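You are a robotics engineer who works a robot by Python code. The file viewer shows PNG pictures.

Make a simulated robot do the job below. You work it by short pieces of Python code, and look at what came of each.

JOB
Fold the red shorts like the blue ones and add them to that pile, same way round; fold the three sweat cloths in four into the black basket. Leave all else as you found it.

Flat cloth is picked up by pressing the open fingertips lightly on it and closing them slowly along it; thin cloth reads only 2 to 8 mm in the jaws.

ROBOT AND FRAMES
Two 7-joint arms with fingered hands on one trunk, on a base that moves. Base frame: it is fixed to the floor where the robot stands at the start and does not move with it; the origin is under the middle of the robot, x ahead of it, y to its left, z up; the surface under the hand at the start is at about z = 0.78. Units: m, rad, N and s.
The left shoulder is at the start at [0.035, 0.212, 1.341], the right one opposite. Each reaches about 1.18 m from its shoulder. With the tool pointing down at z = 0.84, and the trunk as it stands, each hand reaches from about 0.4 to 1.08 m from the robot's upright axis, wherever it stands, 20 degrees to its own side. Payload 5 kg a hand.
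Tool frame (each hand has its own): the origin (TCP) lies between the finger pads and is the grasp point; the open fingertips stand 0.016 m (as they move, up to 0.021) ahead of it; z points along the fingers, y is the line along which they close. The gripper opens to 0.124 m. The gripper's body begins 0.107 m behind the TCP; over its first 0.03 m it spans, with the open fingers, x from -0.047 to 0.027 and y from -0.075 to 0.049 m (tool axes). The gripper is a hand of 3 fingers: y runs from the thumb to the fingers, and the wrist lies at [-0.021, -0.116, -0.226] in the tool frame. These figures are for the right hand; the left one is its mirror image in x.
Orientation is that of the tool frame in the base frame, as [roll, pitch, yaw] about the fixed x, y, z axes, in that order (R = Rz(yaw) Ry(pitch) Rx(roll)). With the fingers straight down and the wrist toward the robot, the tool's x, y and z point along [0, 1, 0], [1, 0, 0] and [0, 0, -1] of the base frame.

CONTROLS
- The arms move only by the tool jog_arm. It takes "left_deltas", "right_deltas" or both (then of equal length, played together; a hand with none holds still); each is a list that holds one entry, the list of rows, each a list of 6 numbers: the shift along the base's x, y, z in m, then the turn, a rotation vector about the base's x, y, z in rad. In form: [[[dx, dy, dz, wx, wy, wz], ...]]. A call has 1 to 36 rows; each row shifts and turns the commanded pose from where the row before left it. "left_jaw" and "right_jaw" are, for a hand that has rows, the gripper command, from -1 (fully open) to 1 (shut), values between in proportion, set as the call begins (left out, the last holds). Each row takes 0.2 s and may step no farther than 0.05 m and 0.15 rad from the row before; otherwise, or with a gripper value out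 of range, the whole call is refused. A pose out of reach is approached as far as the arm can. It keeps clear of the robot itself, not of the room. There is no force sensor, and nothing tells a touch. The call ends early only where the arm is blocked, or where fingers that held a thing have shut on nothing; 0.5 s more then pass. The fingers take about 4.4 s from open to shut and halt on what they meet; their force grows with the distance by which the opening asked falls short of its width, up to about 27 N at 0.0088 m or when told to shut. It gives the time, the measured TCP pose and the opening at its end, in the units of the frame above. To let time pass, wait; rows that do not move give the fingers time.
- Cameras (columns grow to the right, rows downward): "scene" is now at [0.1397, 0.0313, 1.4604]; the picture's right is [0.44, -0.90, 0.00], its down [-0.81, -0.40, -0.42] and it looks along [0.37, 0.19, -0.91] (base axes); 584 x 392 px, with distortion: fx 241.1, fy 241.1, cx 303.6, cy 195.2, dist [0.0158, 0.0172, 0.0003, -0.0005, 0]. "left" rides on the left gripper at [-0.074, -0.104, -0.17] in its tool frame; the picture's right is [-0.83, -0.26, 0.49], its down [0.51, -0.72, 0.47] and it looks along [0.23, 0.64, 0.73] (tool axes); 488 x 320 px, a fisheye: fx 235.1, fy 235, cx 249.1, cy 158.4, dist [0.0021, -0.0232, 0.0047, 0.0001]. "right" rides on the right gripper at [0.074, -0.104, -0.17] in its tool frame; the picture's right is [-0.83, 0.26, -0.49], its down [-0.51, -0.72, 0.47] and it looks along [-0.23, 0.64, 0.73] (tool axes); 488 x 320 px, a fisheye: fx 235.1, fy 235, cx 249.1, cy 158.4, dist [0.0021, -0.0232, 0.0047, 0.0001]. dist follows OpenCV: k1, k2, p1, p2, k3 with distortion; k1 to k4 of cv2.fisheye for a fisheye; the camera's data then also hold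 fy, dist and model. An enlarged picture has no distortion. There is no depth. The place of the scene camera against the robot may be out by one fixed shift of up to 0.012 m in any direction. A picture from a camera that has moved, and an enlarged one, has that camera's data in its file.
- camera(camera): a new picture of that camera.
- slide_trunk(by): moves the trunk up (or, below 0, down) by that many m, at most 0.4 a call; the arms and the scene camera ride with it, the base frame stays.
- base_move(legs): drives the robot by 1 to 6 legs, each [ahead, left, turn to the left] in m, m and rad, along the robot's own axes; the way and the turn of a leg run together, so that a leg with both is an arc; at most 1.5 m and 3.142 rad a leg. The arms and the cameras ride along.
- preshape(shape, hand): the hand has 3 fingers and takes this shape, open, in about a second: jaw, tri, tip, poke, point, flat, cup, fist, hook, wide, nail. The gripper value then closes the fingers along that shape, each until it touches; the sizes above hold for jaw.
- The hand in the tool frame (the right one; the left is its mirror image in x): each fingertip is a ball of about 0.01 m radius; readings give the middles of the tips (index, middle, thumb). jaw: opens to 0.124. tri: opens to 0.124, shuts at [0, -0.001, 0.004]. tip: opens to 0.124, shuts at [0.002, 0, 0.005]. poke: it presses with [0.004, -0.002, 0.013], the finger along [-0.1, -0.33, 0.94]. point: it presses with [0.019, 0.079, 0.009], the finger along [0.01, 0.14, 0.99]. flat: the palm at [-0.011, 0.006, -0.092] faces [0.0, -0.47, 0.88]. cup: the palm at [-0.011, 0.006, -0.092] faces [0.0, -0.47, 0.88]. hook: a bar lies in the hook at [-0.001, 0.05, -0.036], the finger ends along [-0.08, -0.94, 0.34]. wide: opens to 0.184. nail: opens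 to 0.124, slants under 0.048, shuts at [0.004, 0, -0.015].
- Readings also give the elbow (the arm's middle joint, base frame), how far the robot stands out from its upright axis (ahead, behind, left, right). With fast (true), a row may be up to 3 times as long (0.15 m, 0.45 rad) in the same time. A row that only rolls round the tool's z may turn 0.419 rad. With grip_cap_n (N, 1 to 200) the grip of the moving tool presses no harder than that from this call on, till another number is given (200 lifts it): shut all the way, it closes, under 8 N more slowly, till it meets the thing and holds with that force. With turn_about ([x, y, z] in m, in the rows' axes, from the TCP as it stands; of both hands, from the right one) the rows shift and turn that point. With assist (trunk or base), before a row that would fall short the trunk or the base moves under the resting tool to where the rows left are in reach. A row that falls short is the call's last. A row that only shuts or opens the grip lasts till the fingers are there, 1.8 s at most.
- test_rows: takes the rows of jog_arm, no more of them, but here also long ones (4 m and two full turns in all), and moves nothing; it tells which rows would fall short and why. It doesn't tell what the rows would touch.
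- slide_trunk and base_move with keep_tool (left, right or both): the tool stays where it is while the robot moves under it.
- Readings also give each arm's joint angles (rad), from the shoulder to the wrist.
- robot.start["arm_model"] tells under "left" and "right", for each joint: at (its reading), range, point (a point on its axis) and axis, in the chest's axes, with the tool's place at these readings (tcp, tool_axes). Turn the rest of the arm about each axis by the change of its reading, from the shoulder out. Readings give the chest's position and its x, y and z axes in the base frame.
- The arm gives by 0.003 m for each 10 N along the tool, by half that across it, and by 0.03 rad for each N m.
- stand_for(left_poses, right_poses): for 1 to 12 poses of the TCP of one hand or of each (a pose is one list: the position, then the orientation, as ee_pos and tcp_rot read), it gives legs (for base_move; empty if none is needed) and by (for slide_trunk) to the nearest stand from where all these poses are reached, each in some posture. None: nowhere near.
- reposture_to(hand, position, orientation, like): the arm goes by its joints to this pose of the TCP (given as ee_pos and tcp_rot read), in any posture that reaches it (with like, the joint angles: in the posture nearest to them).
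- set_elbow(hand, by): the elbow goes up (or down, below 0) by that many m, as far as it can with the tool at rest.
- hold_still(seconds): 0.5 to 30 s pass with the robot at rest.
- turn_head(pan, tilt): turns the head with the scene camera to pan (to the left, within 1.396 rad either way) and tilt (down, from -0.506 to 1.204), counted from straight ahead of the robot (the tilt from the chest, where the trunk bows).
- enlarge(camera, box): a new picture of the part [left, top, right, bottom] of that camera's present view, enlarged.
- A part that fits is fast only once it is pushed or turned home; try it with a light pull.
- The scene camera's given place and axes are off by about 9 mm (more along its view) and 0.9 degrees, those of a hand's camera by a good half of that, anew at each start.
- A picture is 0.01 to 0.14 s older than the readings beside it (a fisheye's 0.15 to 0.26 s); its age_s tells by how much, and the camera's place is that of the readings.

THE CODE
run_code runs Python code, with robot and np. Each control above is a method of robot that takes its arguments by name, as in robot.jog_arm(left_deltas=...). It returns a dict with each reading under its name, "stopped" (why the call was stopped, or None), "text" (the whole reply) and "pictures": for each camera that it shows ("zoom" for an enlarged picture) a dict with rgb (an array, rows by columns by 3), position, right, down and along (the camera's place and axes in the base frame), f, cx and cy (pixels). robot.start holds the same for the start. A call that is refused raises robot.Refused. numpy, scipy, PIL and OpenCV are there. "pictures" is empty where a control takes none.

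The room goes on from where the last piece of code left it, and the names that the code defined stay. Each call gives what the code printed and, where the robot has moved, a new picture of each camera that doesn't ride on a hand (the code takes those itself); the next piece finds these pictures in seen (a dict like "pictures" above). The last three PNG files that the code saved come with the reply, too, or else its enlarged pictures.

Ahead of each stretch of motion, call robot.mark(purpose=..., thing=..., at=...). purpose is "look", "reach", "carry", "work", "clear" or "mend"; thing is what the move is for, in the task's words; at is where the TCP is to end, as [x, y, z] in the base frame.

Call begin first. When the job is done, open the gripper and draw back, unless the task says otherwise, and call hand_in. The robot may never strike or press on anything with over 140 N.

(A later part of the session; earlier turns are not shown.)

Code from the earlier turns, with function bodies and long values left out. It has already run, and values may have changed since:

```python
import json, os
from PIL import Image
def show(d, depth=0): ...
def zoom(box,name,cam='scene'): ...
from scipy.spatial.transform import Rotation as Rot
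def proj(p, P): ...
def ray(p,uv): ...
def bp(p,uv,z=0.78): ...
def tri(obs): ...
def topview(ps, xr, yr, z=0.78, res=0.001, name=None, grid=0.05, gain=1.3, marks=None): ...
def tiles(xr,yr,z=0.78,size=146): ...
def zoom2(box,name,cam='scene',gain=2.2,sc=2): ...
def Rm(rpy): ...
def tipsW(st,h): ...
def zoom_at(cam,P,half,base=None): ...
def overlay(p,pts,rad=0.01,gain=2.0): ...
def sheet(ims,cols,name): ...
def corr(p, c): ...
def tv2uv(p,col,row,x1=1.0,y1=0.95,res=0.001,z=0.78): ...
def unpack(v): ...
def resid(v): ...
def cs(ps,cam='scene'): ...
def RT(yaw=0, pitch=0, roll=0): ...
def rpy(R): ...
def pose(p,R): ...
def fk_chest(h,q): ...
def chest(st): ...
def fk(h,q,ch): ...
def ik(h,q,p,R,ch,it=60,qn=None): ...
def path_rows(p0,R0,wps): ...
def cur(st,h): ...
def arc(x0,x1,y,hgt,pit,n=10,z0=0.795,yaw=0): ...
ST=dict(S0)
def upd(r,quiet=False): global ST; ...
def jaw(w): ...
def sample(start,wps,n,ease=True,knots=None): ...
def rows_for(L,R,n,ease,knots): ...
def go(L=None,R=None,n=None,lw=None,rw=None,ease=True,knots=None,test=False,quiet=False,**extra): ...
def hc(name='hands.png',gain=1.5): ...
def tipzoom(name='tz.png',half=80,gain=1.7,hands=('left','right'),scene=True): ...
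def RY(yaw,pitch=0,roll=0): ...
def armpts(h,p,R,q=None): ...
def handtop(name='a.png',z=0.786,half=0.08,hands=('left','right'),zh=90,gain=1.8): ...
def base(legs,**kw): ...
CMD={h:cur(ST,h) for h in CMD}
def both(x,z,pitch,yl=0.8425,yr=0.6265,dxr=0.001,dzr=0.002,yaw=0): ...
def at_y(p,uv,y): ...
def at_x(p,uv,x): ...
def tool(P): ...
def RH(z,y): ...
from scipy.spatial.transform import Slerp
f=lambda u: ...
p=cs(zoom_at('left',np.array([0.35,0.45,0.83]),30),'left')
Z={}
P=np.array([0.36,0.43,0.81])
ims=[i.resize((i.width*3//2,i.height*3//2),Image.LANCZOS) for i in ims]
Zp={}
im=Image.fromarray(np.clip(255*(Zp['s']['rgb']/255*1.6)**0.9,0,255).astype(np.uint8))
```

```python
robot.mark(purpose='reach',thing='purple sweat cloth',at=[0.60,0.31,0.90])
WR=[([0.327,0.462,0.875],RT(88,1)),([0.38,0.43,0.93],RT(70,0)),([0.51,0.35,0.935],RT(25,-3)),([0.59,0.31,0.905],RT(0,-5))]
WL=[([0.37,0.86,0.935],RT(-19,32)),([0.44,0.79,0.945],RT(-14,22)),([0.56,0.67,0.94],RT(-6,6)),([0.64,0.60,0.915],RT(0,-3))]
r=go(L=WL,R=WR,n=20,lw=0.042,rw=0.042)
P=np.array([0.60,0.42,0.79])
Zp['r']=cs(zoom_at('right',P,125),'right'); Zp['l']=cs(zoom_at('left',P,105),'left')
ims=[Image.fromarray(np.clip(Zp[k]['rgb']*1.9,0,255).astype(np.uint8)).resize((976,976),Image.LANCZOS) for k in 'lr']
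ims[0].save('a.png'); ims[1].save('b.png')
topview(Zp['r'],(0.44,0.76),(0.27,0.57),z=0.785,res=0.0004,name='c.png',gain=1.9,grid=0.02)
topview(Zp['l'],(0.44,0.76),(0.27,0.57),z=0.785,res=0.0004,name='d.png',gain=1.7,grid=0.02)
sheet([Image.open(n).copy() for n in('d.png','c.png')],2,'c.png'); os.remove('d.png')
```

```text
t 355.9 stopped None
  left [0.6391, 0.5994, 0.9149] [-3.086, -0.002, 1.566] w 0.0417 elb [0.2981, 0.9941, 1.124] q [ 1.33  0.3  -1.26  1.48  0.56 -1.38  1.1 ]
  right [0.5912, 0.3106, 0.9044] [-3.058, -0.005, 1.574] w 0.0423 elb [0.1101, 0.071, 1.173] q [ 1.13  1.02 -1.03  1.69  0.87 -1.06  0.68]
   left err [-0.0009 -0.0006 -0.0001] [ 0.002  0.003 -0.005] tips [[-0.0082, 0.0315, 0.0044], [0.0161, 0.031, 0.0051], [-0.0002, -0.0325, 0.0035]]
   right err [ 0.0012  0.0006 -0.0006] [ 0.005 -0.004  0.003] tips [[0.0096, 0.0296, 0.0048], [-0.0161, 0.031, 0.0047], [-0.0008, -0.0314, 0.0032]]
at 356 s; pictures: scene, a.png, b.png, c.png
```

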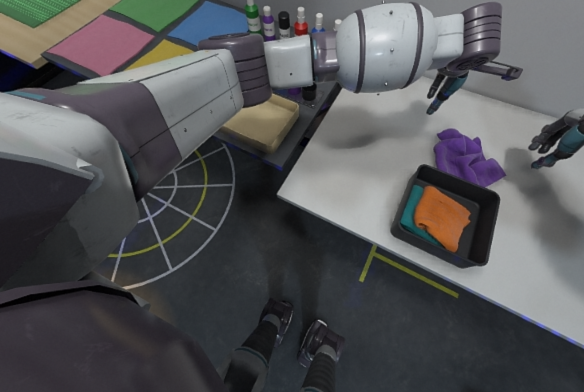

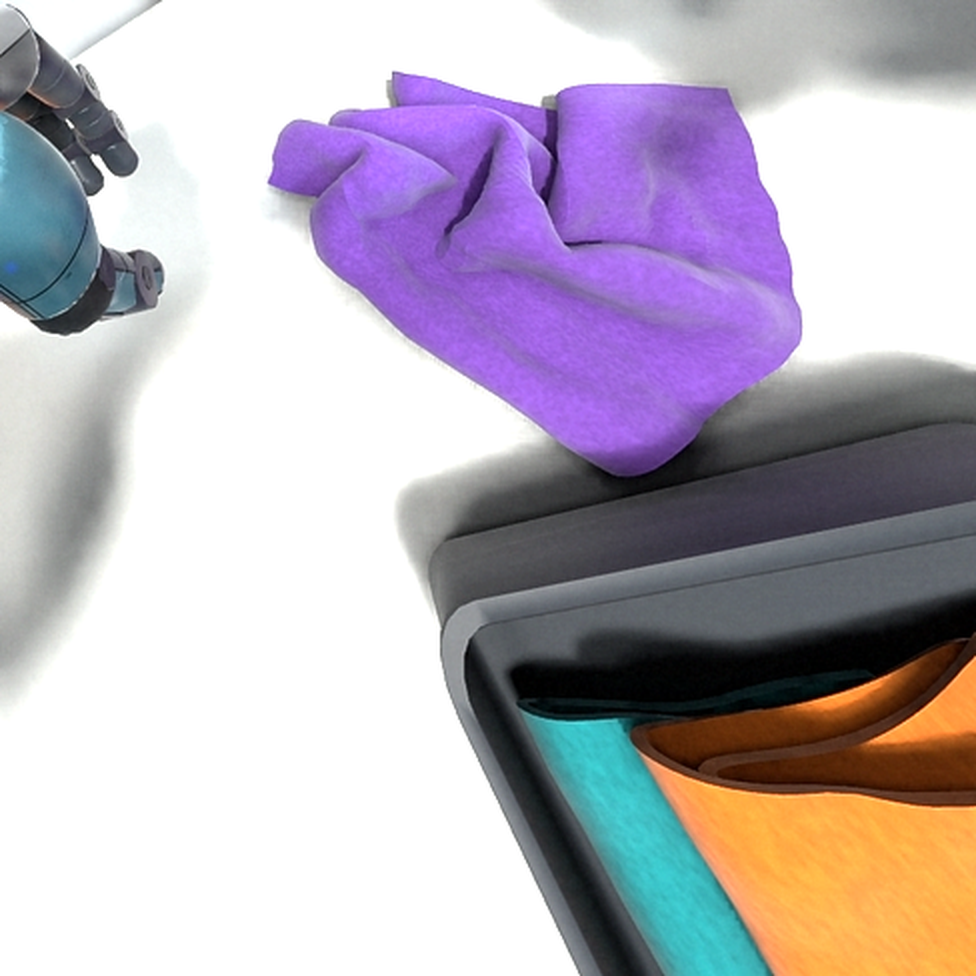

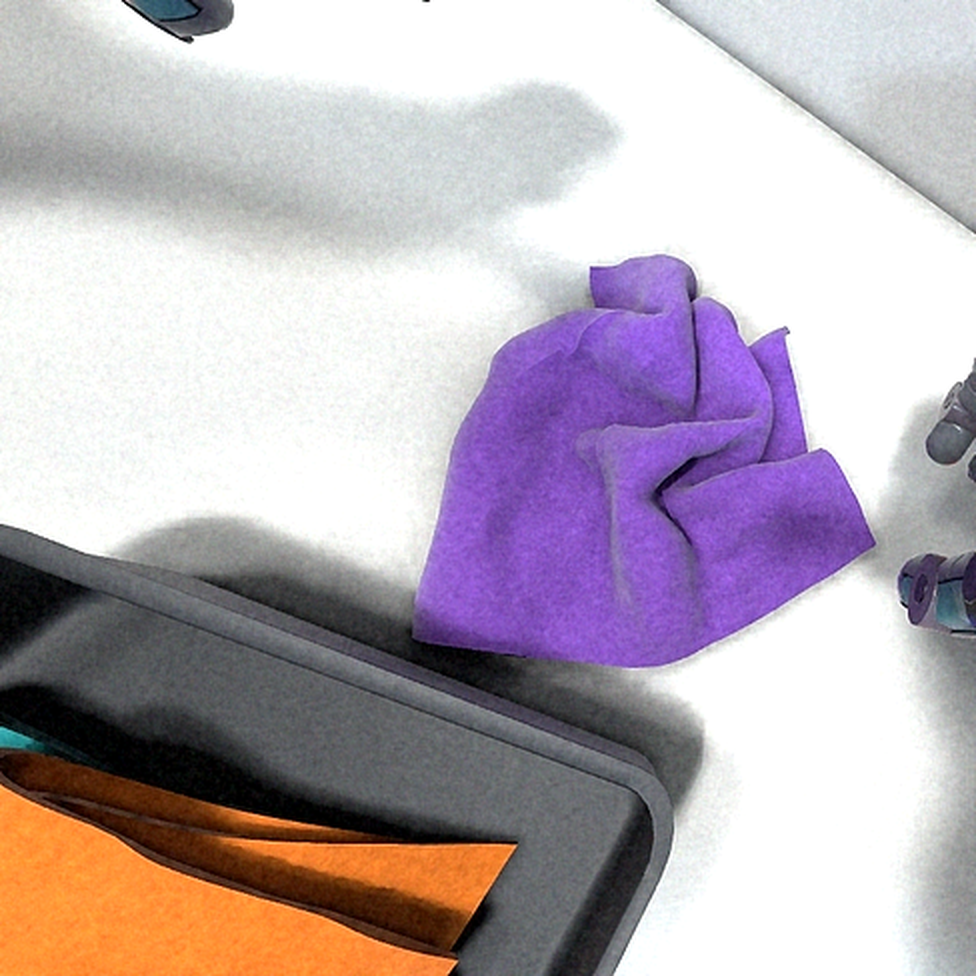

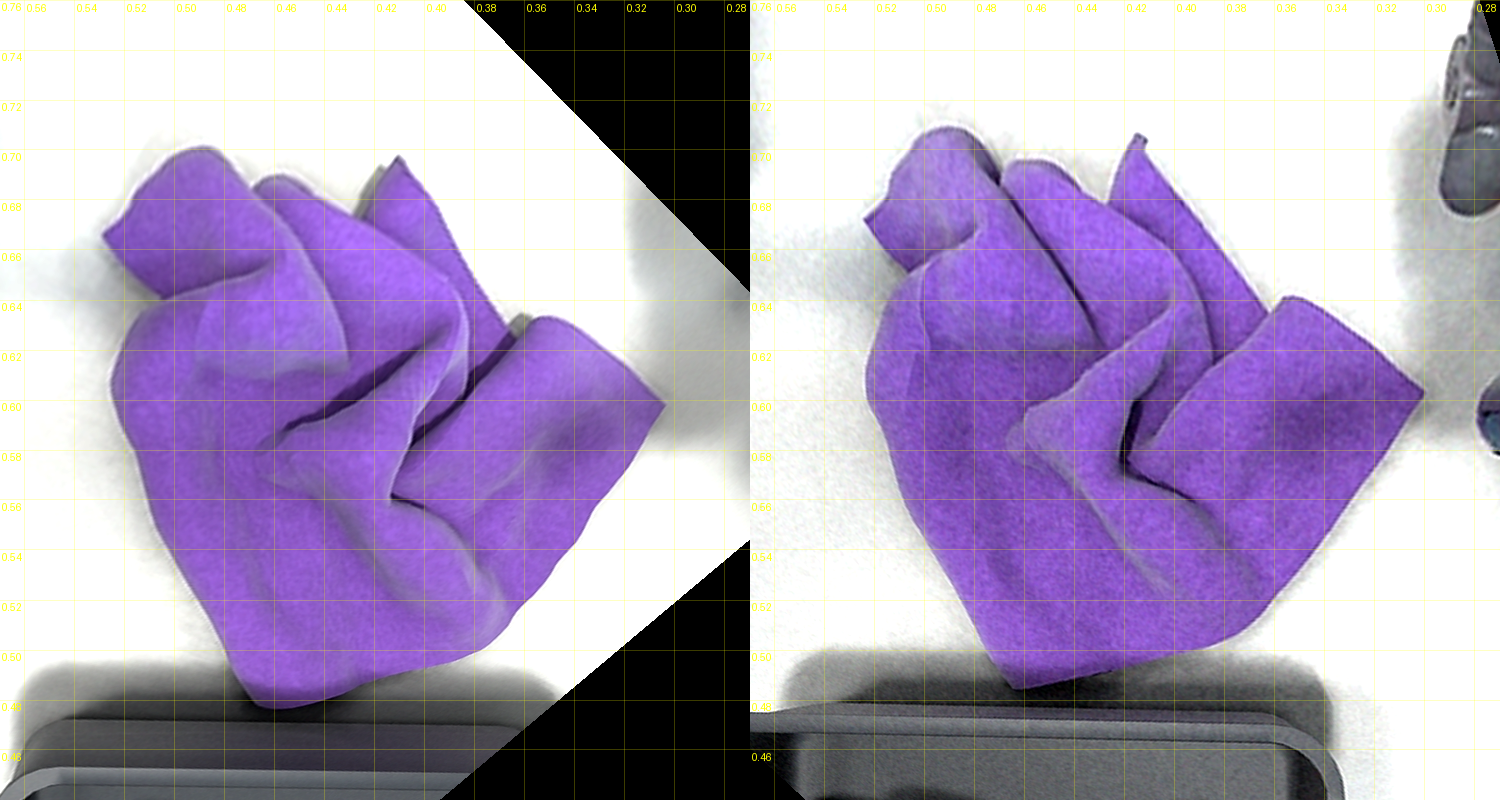

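```python
P=np.array([0.675,0.47,0.795])
Zp['r2']=cs(zoom_at('right',P,41),'right'); Zp['l2']=cs(zoom_at('left',P,45),'left'); Zp['s2']=cs(zoom_at('scene',P,30))
ims=[Image.fromarray(np.clip(Zp[k]['rgb']*1.9,0,255).astype(np.uint8)) for k in ('l2','r2','s2')]
ims=[i.resize((i.width*2,i.height*2),Image.LANCZOS) for i in ims]
ims[0].save('a.png'); ims[1].save('b.png'); ims[2].save('c.png')
```

```text
at 356 s; pictures: a.png, b.png, c.png
```

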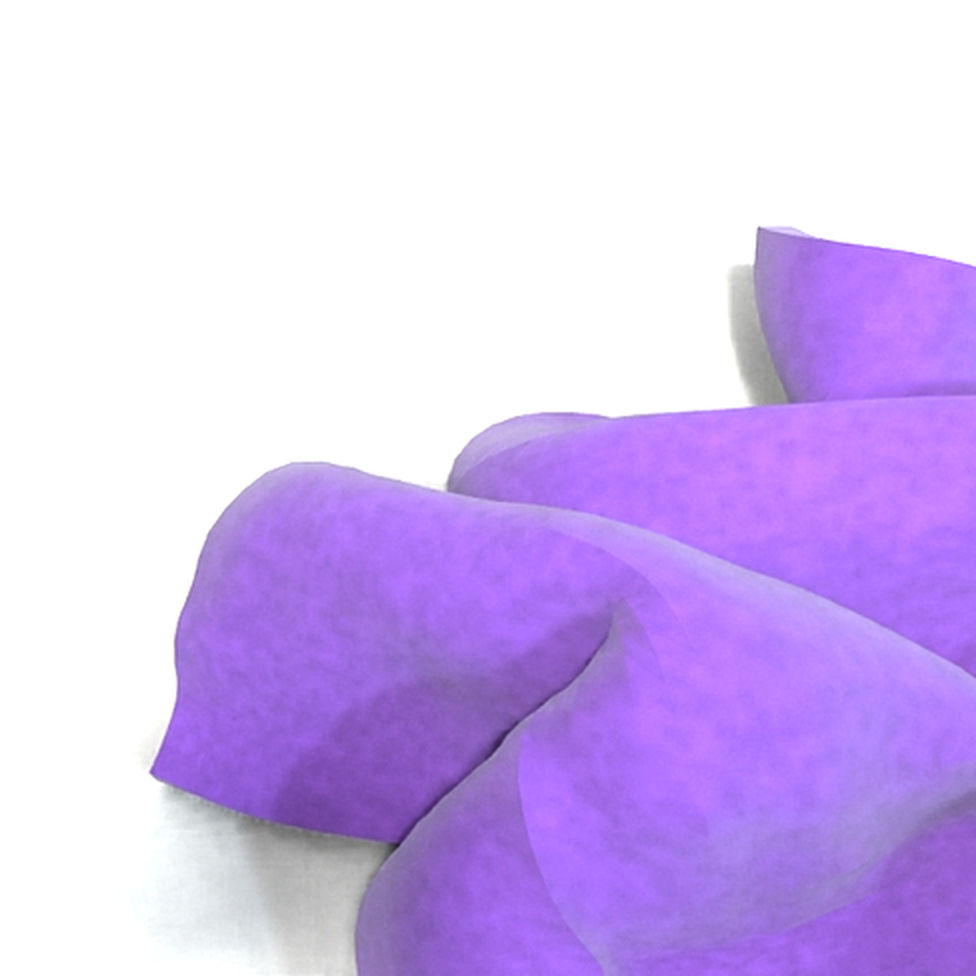

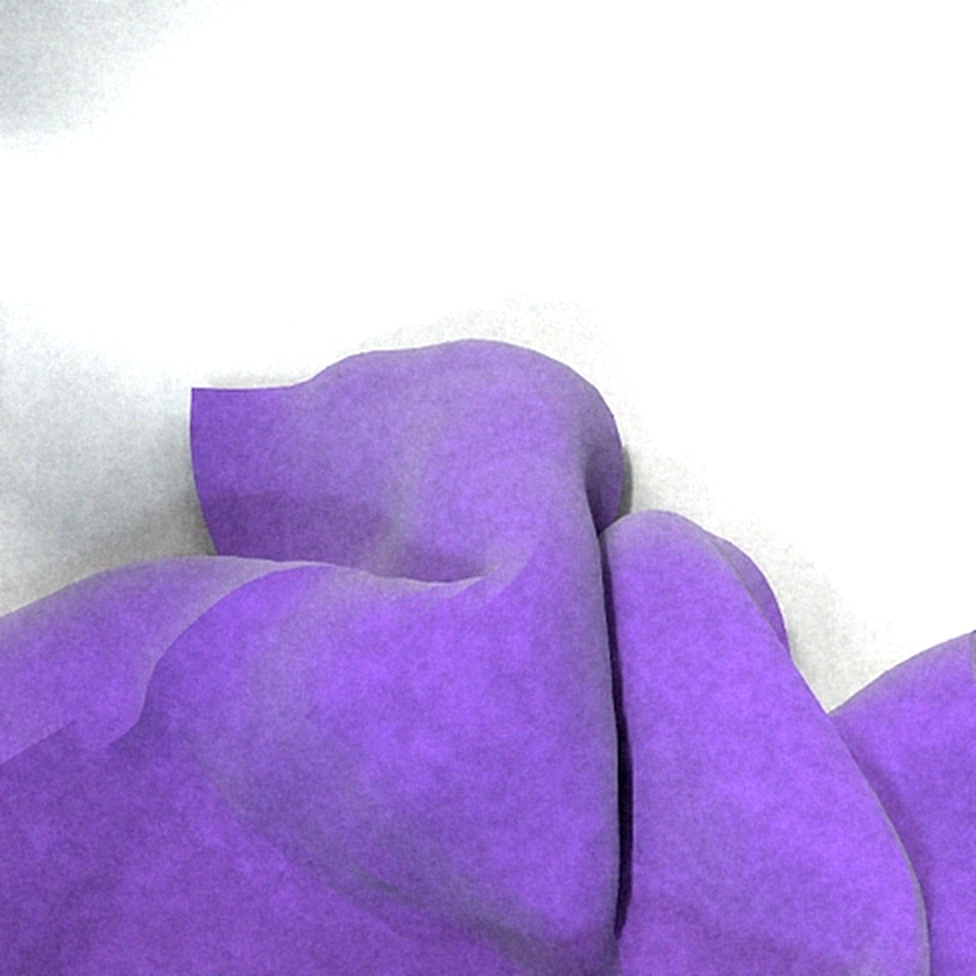

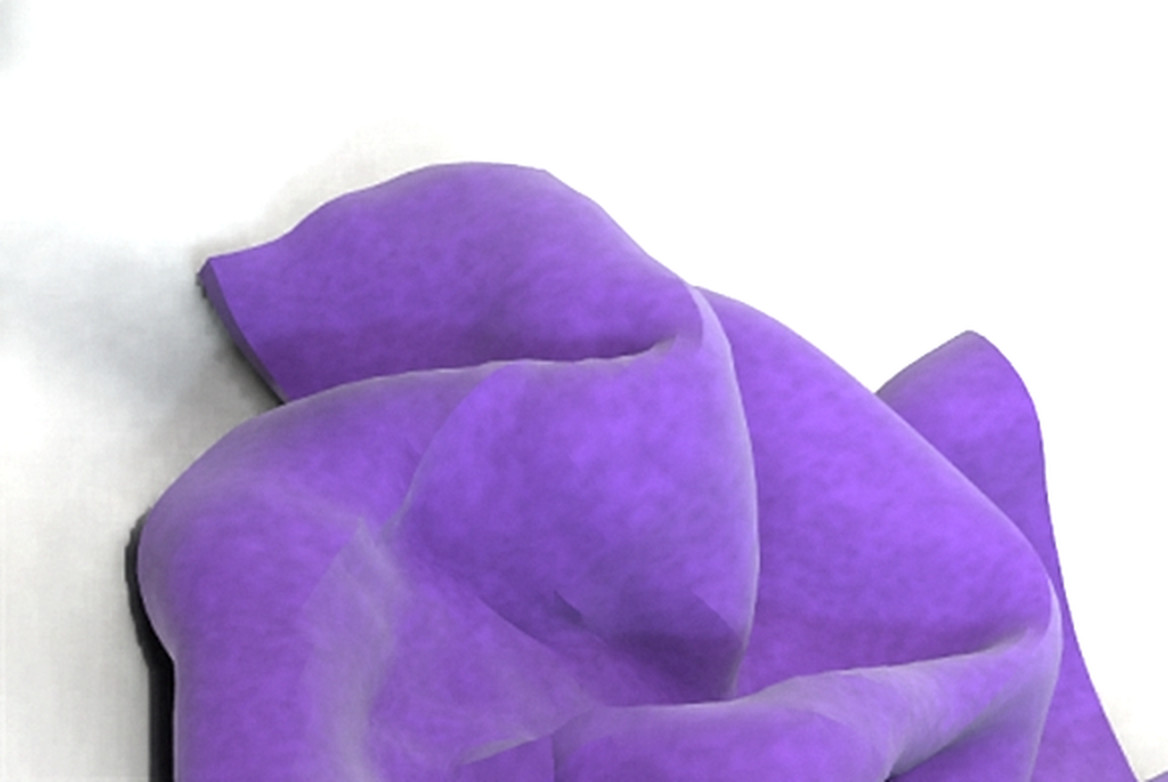

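```python
g=lambda u:np.array(u)/2.0
print('A',tri([(Zp['l'],g((728,89))),(Zp['r'],g((876,544))),(Zp['s'],np.array((1309,715))/2.5)]))
print('A fold',tri([(Zp['l'],g((572,86))),(Zp['r'],g((826,449))),(Zp['s'],np.array((1110,460))/2.5)]))
print('B',tri([(Zp['l'],g((269,182))),(Zp['r'],g((590,267))),(Zp['s'],np.array((300,82))/2.5)]))
print('C',tri([(Zp['l'],g((393,72))),(Zp['r'],g((786,328)))]))
P=np.array([0.60,0.325,0.795])
Zp['r3']=cs(zoom_at('right',P,45),'right'); Zp['l3']=cs(zoom_at('left',P,41),'left')
ims=[Image.fromarray(np.clip(Zp[k]['rgb']*1.7,0,255).astype(np.uint8)) for k in ('l3','r3')]
sheet([i.resize((i.width*3//2,i.height*3//2),Image.LANCZOS) for i in ims],2,'a.png')
```

```text
A (array([0.6   , 0.3019, 0.7864]), [array([-0. , -3.6]), array([-2.3,  1.4]), array([-1.2,  1.1])])
A fold (array([0.631 , 0.3563, 0.8023]), [array([-1.4, -2.5]), array([-2.3,  1.7]), array([1.8, 0.5])])
B (array([0.6707, 0.5269, 0.7816]), [array([-0.7, -2.4]), array([-2.9,  1. ]), array([0.4, 2.1])])
C (array([0.6942, 0.414 , 0.7964]), [array([-0.5, -2.2]), array([-2. ,  1.6])])
at 356 s; pictures: a.png
```

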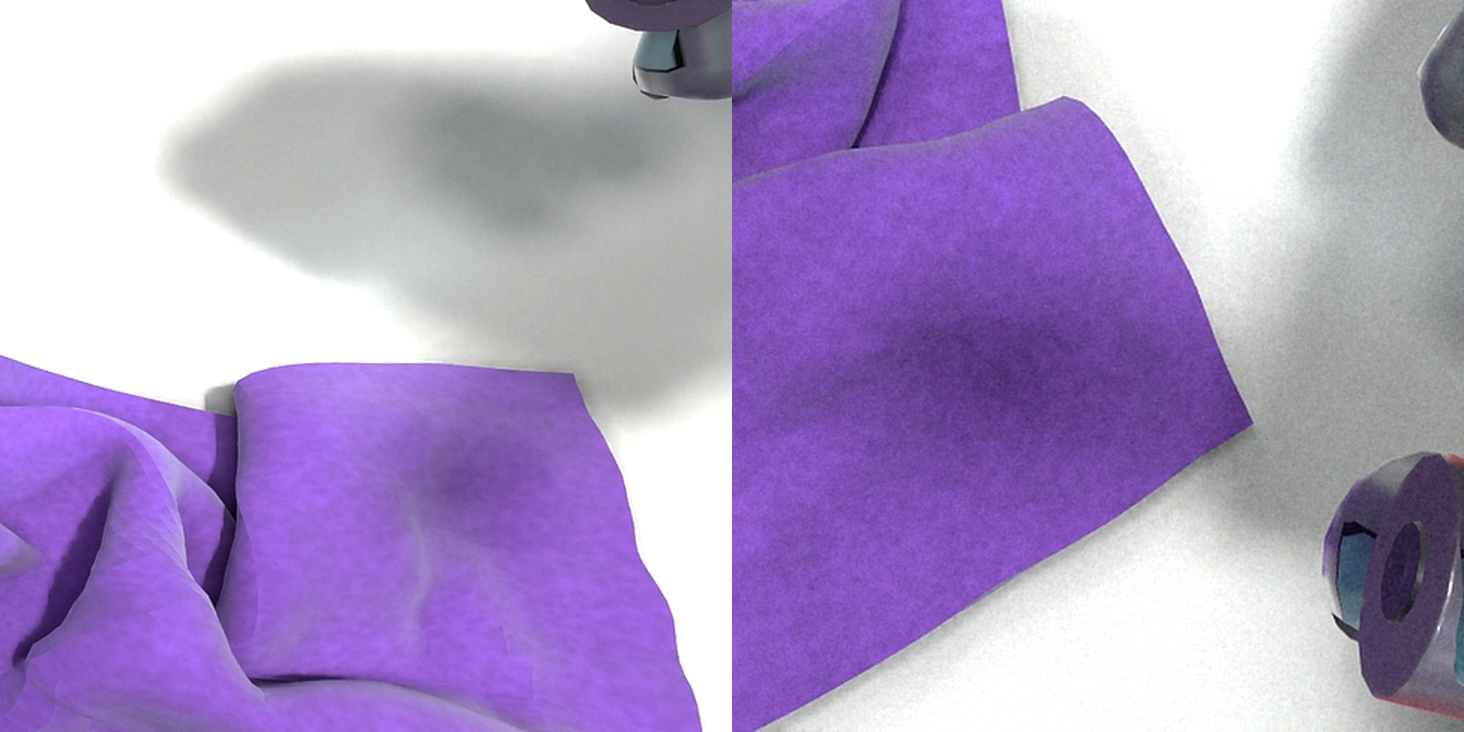

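```python
robot.mark(purpose='reach',thing='purple sweat cloth',at=[0.609,0.314,0.7935])
r=go(R=[([0.605,0.313,0.85],RT(-30,-1)),([0.609,0.314,0.815],RT(-41,0.5)),([0.609,0.314,0.7935],RT(-41,0.5))],n=11)
print(tipsW(ST,'right'))
tipzoom('a.png',hands=('right',),half=70)
p=cs(zoom_at('left',np.array([0.61,0.315,0.79]),35),'left'); Image.fromarray(np.clip(p['rgb']*1.7,0,255).astype(np.uint8)).resize((800,800)).save('b.png')
```

```text
t 358.6 stopped None
  left [0.6379, 0.5997, 0.9146] [-3.087, 0.0, 1.565] w 0.0417 elb [0.2981, 0.9941, 1.124] q [ 1.33  0.3  -1.26  1.48  0.55 -1.38  1.1 ]
  right [0.6099, 0.3151, 0.7976] [3.135, 0.002, 0.855] w 0.0426 elb [0.1389, 0.14, 1.0889] q [ 1.    0.8  -1.03  1.56  0.37 -1.35  1.46]
   right err [0.0009 0.0011 0.0041] [-0.     0.003 -0.   ] tips [[0.0096, 0.0296, 0.0048], [-0.0161, 0.031, 0.0047], [-0.0004, -0.0309, 0.0022]]
[[0.6386 0.3029 0.793 ]
 [0.6227 0.2826 0.7931]
 [0.5863 0.3351 0.7952]]
at 359 s; pictures: scene, a.png, b.png
```

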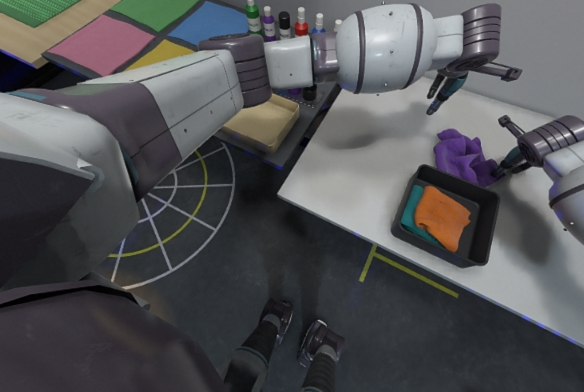

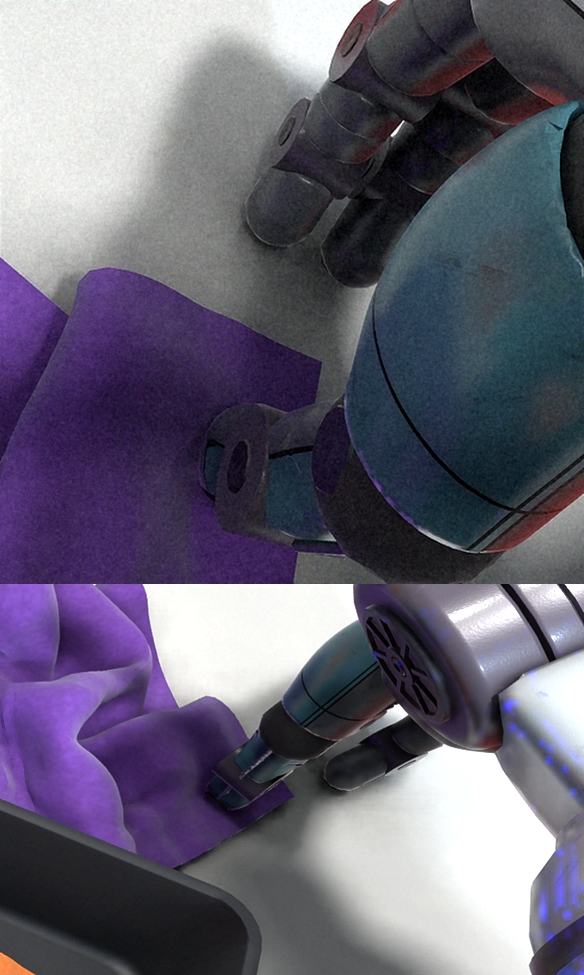

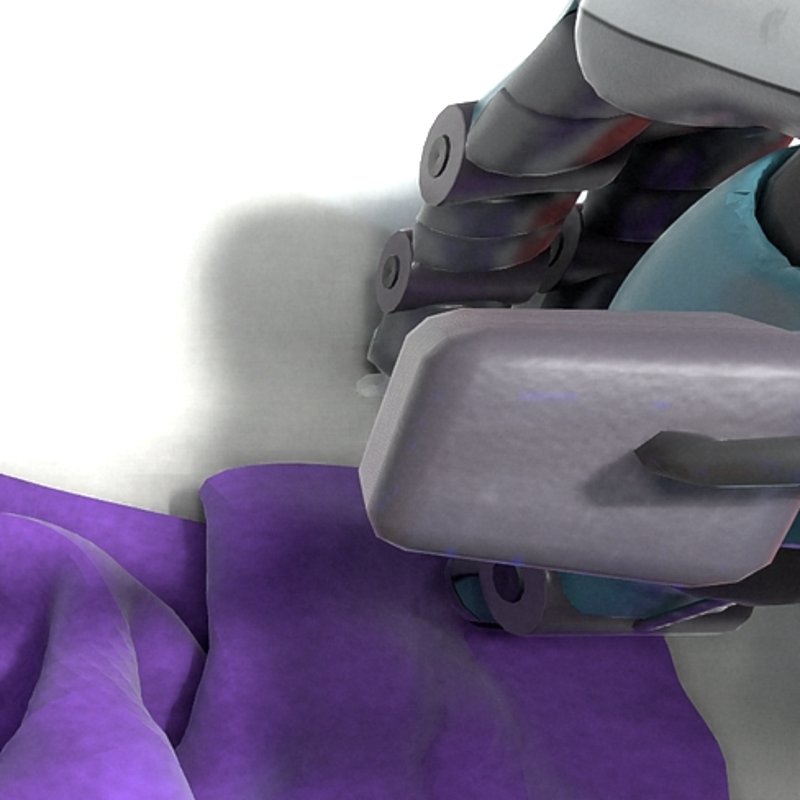

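```python
r=go(R=[([0.609,0.314,0.794],RT(-41,0.0))],n=10,rw=0)
tipzoom('a.png',hands=('right',),half=60,gain=2.4)
```

```text
t 363.1 stopped None
  left [0.6386, 0.5994, 0.9145] [-3.087, 0.0, 1.565] w 0.0417 elb [0.2981, 0.9941, 1.124] q [ 1.33  0.3  -1.26  1.48  0.55 -1.38  1.1 ]
  right [0.6102, 0.3154, 0.7964] [3.141, -0.005, 0.855] w 0.0 elb [0.1401, 0.138, 1.0928] q [ 1.01  0.8  -1.04  1.56  0.38 -1.34  1.48]
   right err [0.0012 0.0014 0.0024] [ 0.003 -0.004 -0.   ] tips [[0.0082, -0.0028, 0.0025], [-0.0139, -0.0038, 0.0023], [-0.002, -0.0132, 0.0016]]
at 363 s; pictures: scene, a.png
```

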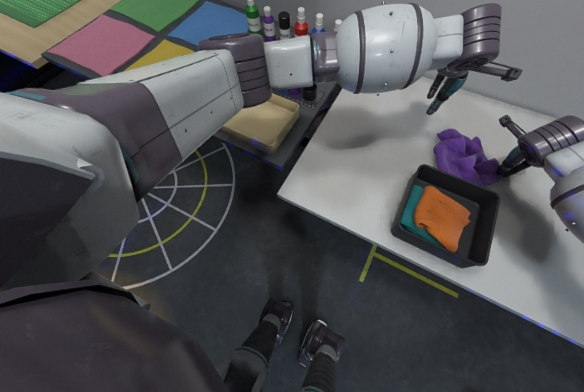

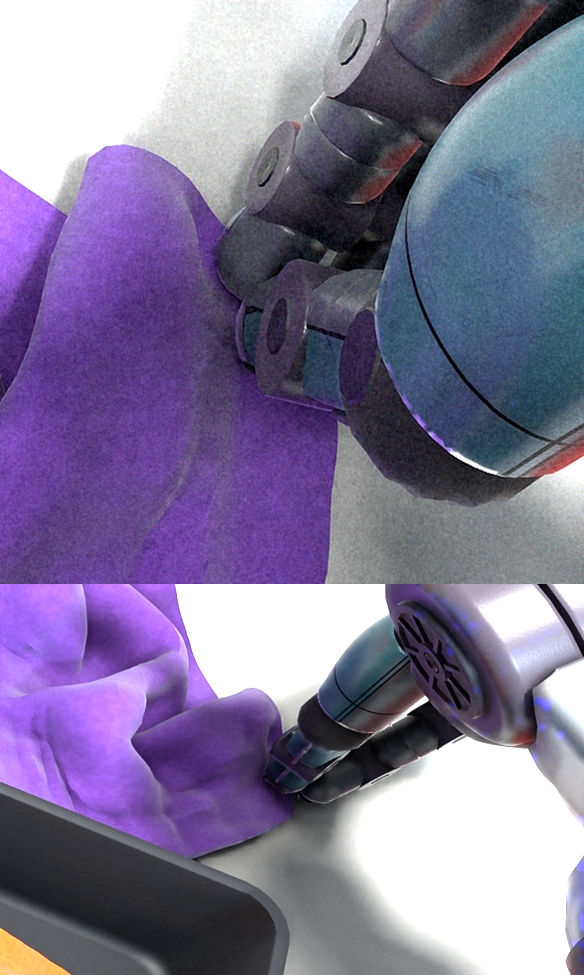

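```python
robot.mark(purpose='mend',thing='purple sweat cloth',at=[0.607,0.316,0.82])
r=go(R=[([0.609,0.314,0.812],RT(-41,0.0))],n=3,quiet=True)
p1=cs(zoom_at('right',np.array([0.61,0.315,0.80]),55),'right'); p2=cs(zoom_at('scene',np.array([0.61,0.315,0.80]),35))
print(ST['right_fingertips'])
sheet([Image.fromarray(np.clip(p['rgb']*2.2,0,255).astype(np.uint8)).resize((p['rgb'].shape[1]*3//2,p['rgb'].shape[0]*3//2)) for p in (p1,p2)],2,'a.png')
```

```text
[[0.0077, -0.0018, 0.0024], [-0.0139, -0.0038, 0.0023], [-0.0009, -0.0135, 0.0019]]
at 364 s; pictures: scene, a.png
```

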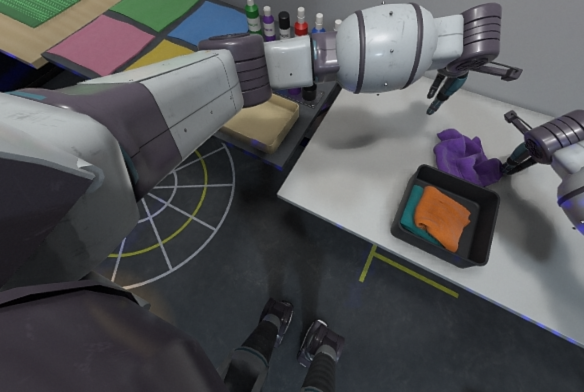

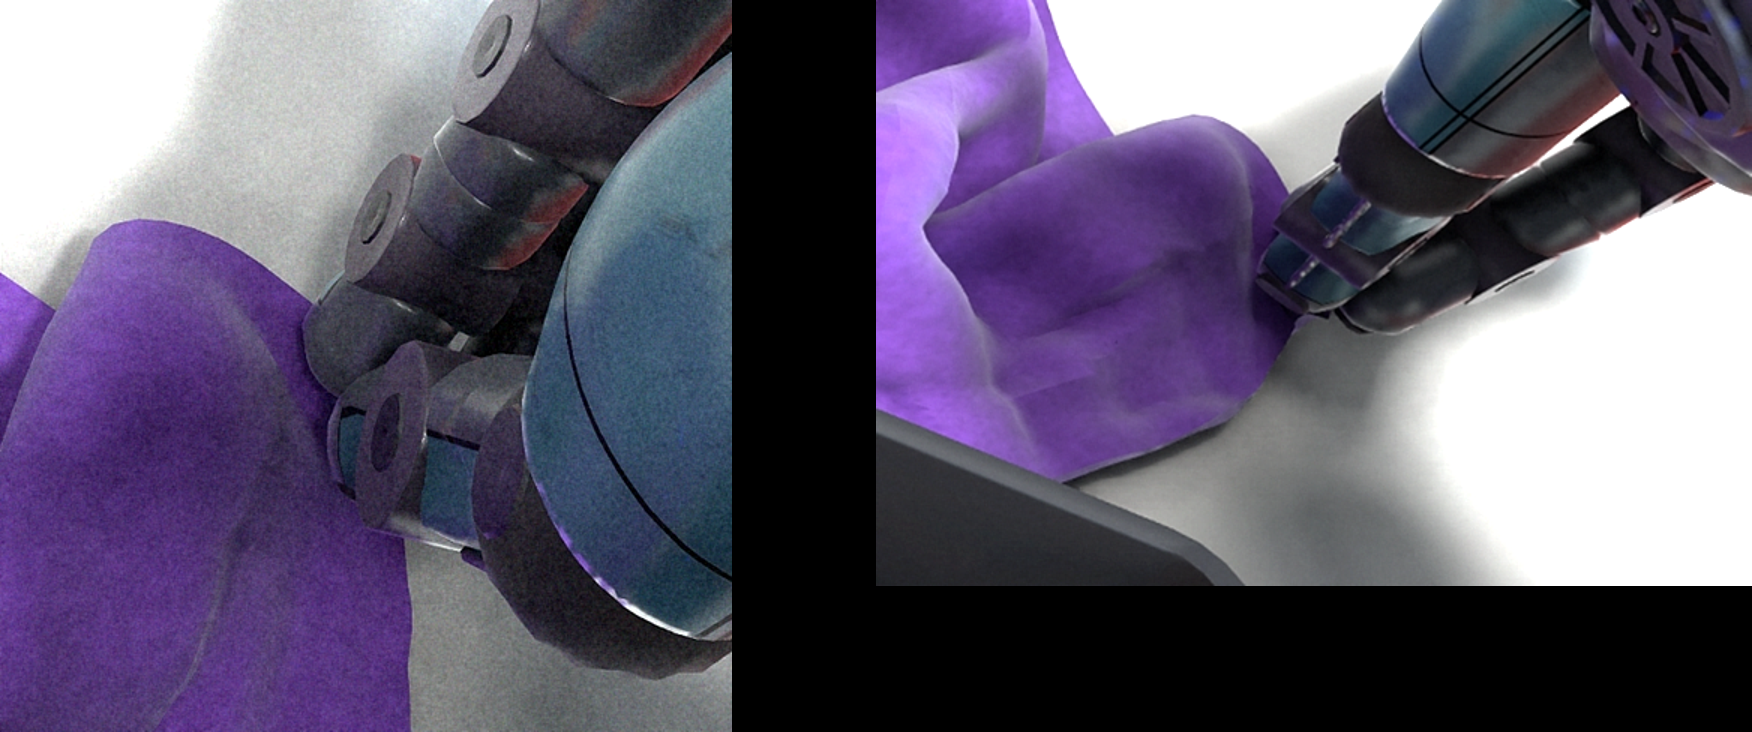

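```python
r=go(R=[([0.604,0.319,0.818],RT(-41,0.0))],n=6,rw=0.038)
p1=cs(zoom_at('right',np.array([0.61,0.315,0.79]),60),'right'); p2=cs(zoom_at('scene',np.array([0.61,0.315,0.79]),35))
sheet([Image.fromarray(np.clip(p['rgb']*2.2,0,255).astype(np.uint8)).resize((p['rgb'].shape[1]*3//2,p['rgb'].shape[0]*3//2)) for p in (p1,p2)],2,'a.png')
topview(p1,(0.54,0.68),(0.25,0.39),z=0.785,res=0.0002,name='b.png',gain=2.2,grid=0.01,marks=tipsW(ST,'right'))
```

```text
t 366.8 stopped None
  left [0.6391, 0.5993, 0.9142] [-3.087, 0.0, 1.565] w 0.0417 elb [0.2981, 0.9941, 1.124] q [ 1.33  0.3  -1.26  1.48  0.55 -1.38  1.1 ]
  right [0.6047, 0.3194, 0.818] [-3.142, -0.002, 0.855] w 0.0378 elb [0.139, 0.133, 1.0989] q [ 1.02  0.82 -1.03  1.61  0.4  -1.39  1.47]
   right err [0.0007 0.0004 0.    ] [ 0.001 -0.002 -0.   ] tips [[0.0083, 0.0278, 0.004], [-0.0148, 0.0268, 0.0046], [0.0003, -0.0296, 0.0043]]
at 367 s; pictures: scene, a.png, b.png
```

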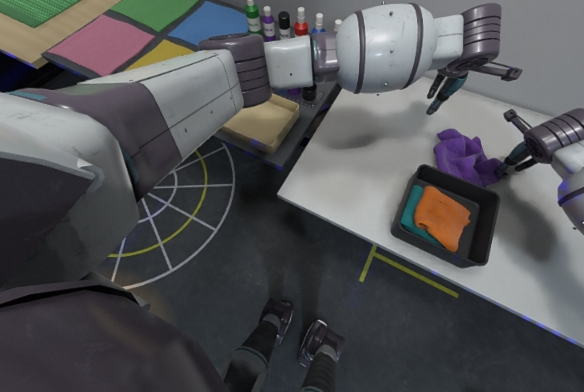

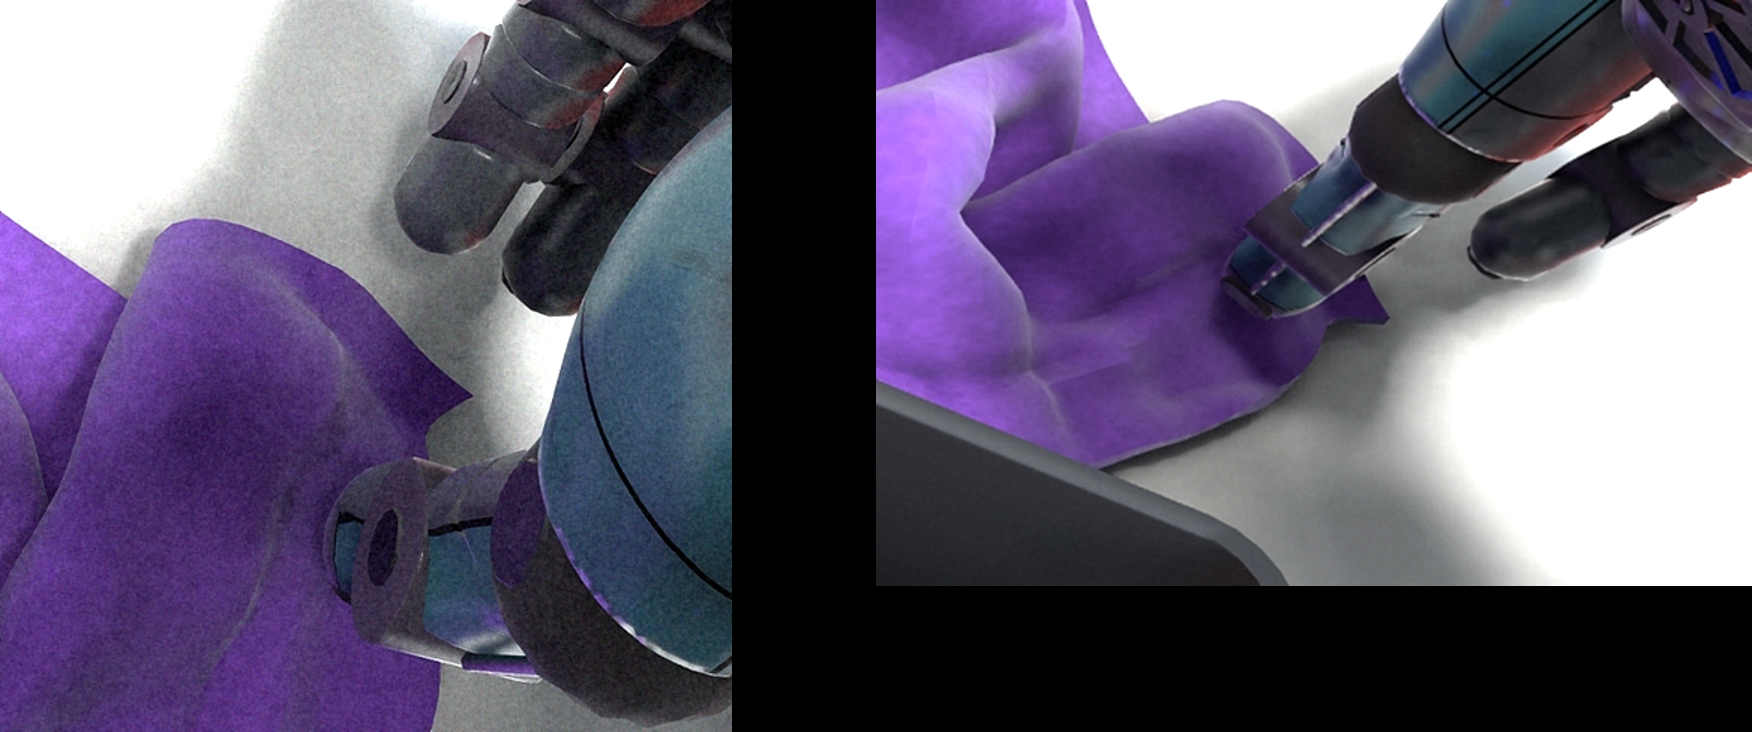

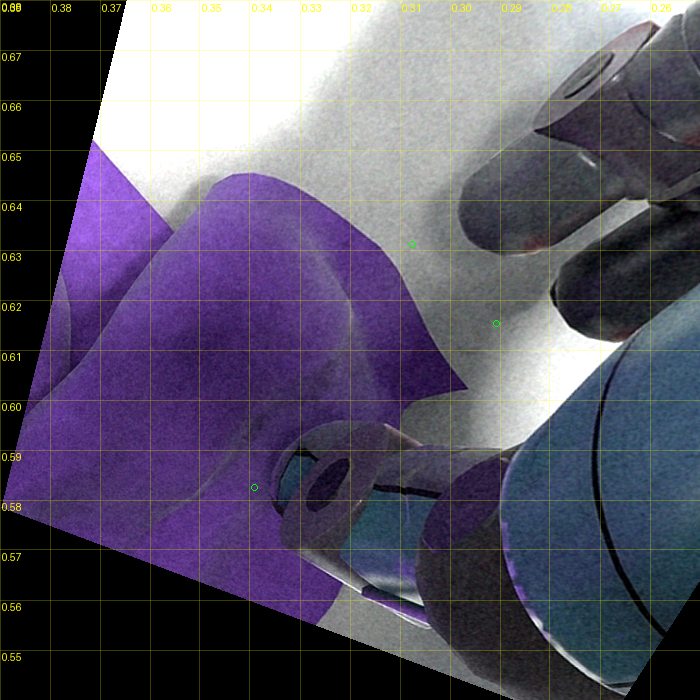

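```python
robot.mark(purpose='mend',thing='purple sweat cloth',at=[0.596,0.32,0.7925])
r=go(R=[([0.597,0.3195,0.81],RT(-41,-2)),([0.596,0.32,0.7925],RT(-41,-2))],n=5)
print(tipsW(ST,'right'))
r=go(R=[([0.596,0.32,0.7925],RT(-41,-1))],n=9,rw=0)
tipzoom('a.png',hands=('right',),half=60,gain=2.4)
```

```text
t 368.2 stopped None
  left [0.6384, 0.5998, 0.9142] [-3.087, 0.0, 1.565] w 0.0417 elb [0.2969, 0.9939, 1.1241] q [ 1.33  0.3  -1.26  1.48  0.55 -1.38  1.1 ]
  right [0.5974, 0.3206, 0.7966] [-3.109, -0.005, 0.855] w 0.0378 elb [0.1342, 0.1359, 1.0911] q [ 0.99  0.81 -1.02  1.58  0.41 -1.36  1.46]
   right err [0.0014 0.0006 0.0041] [ 0.002 -0.005 -0.   ] tips [[0.0073, 0.0276, 0.0049], [-0.0148, 0.0268, 0.0046], [0.0003, -0.0296, 0.0043]]
[[0.6229 0.3081 0.7908]
 [0.6078 0.292  0.7911]
 [0.5752 0.3403 0.7933]]
t 370.4 stopped None
  left [0.6383, 0.5998, 0.9146] [-3.087, 0.0, 1.565] w 0.0417 elb [0.298, 0.9941, 1.124] q [ 1.33  0.3  -1.26  1.48  0.55 -1.38  1.1 ]
  right [0.5963, 0.3209, 0.7965] [-3.122, -0.001, 0.855] w 0.0012 elb [0.134, 0.136, 1.0902] q [ 0.99  0.81 -1.02  1.59  0.4  -1.36  1.47]
   right err [0.0003 0.0009 0.004 ] [ 0.002  0.001 -0.   ] tips [[0.01, 0.0025, 0.005], [-0.0154, 0.0004, 0.002], [0.0, -0.0191, 0.0031]]
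at 371 s; pictures: scene, a.png
```

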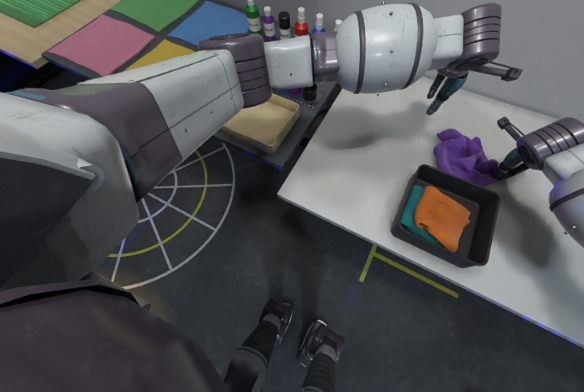

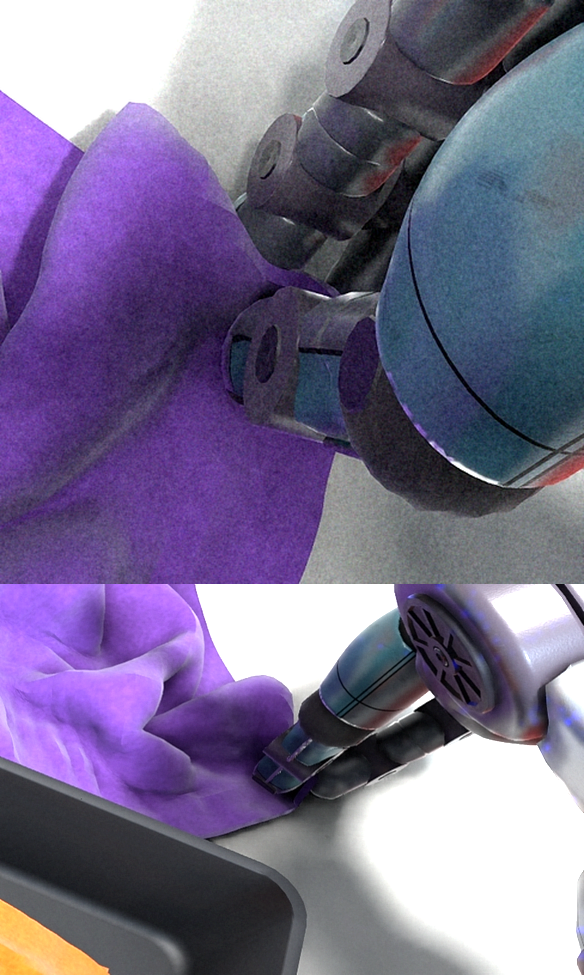

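```python
robot.mark(purpose='work',thing='purple sweat cloth',at=[0.60,0.60,1.18])
RLh=RH([0.25,-0.85,-0.45],[1,0,0])
sl=Slerp([0,1],Rot.from_matrix([CMD['left'][1],RLh]))
WR=[([0.605,0.325,0.88],RT(-38,3)),([0.625,0.37,1.02],RT(-28,15)),([0.625,0.47,1.14],RT(-12,30)),([0.60,0.60,1.18],RT(0,38))]
WL=[([0.63,0.66,0.93],sl(0.15).as_matrix()),([0.61,0.74,0.95],sl(0.45).as_matrix()),([0.59,0.80,0.965],sl(0.8).as_matrix()),([0.58,0.82,0.97],RLh)]
q,e,pts=armpts('left',WL[-1][0],RLh); print(np.round(q,2),round(e,4),np.round(pts,2).tolist())
q,e,pts=armpts('right',*WR[-1]); print(np.round(q,2),round(e,4),np.round(pts,2).tolist())
go(L=WL,R=WR,n=24,test=True)
```

```text
[ 0.76  0.93 -0.83  1.83  0.71 -0.26  1.46] 0.0 [[-0.12, 0.8, 1.34], [-0.12, 0.88, 1.34], [-0.08, 1.0, 1.27], [0.05, 1.25, 1.08], [0.18, 1.19, 1.05], [0.41, 1.0, 1.04], [0.45, 0.97, 1.02]]
[ 1.32  0.71 -1.1   2.15  0.06 -1.41  1.21] 0.0001 [[-0.12, 0.54, 1.34], [-0.12, 0.46, 1.34], [-0.02, 0.37, 1.29], [0.23, 0.18, 1.17], [0.3, 0.3, 1.2], [0.37, 0.58, 1.29], [0.42, 0.58, 1.27]]
TEST 0.029 0.07 every row is in reach
left fingertips at the last pose, as now bent (base frame): [[0.611, 0.819, 0.977], [0.611, 0.83, 0.956], [0.549, 0.81, 0.963]]
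right fingertips at the last pose, as now bent (base frame): [[0.605, 0.609, 1.177], [0.602, 0.586, 1.178], [0.588, 0.6, 1.166]]
at 371 s; pictures: scene
```

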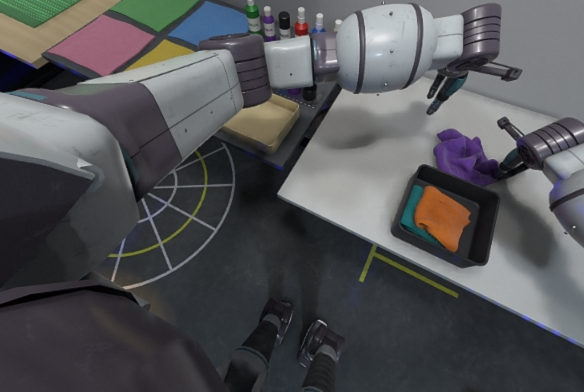

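```python
r=go(L=WL,R=WR,n=24)
ps=hc(gain=1.7)
Zp={}
P=np.array([0.60,0.61,0.96])
Zp['l']=cs(zoom_at('left',P,130),'left'); Zp['r']=cs(zoom_at('right',P,90),'right'); Zp['s']=cs(zoom_at('scene',P,90))
ims=[Image.fromarray(np.clip(Zp[k]['rgb']*2.0,0,255).astype(np.uint8)) for k in 'lrs']
ims=[i.resize((i.width*3//2,i.height*3//2),Image.LANCZOS) for i in ims]
sheet(ims[:2],2,'a.png'); ims[2].save('b.png')
```

```text
t 375.9 stopped None
  left [0.58, 0.8201, 0.9688] [2.879, 1.084, 1.561] w 0.0417 elb [0.048, 1.248, 1.0747] q [ 0.74  0.92 -0.79  1.83  0.75 -0.26  1.4 ]
  right [0.601, 0.6012, 1.1795] [2.478, 0.004, 1.571] w 0.0 elb [0.2309, 0.1778, 1.164] q [ 1.32  0.7  -1.1   2.15  0.06 -1.42  1.21]
   left err [ 0.      0.0001 -0.0012] [-0.    -0.004 -0.002] tips [[-0.0082, 0.0315, 0.0044], [0.0161, 0.031, 0.0051], [-0.0002, -0.0325, 0.0035]]
   right err [ 0.001   0.0012 -0.0005] [-0.004 -0.     0.   ] tips [[0.0073, 0.0037, 0.0052], [-0.015, -0.0018, 0.0032], [-0.0006, -0.016, 0.0028]]
at 378 s; pictures: scene, hands.png, a.png, b.png
```

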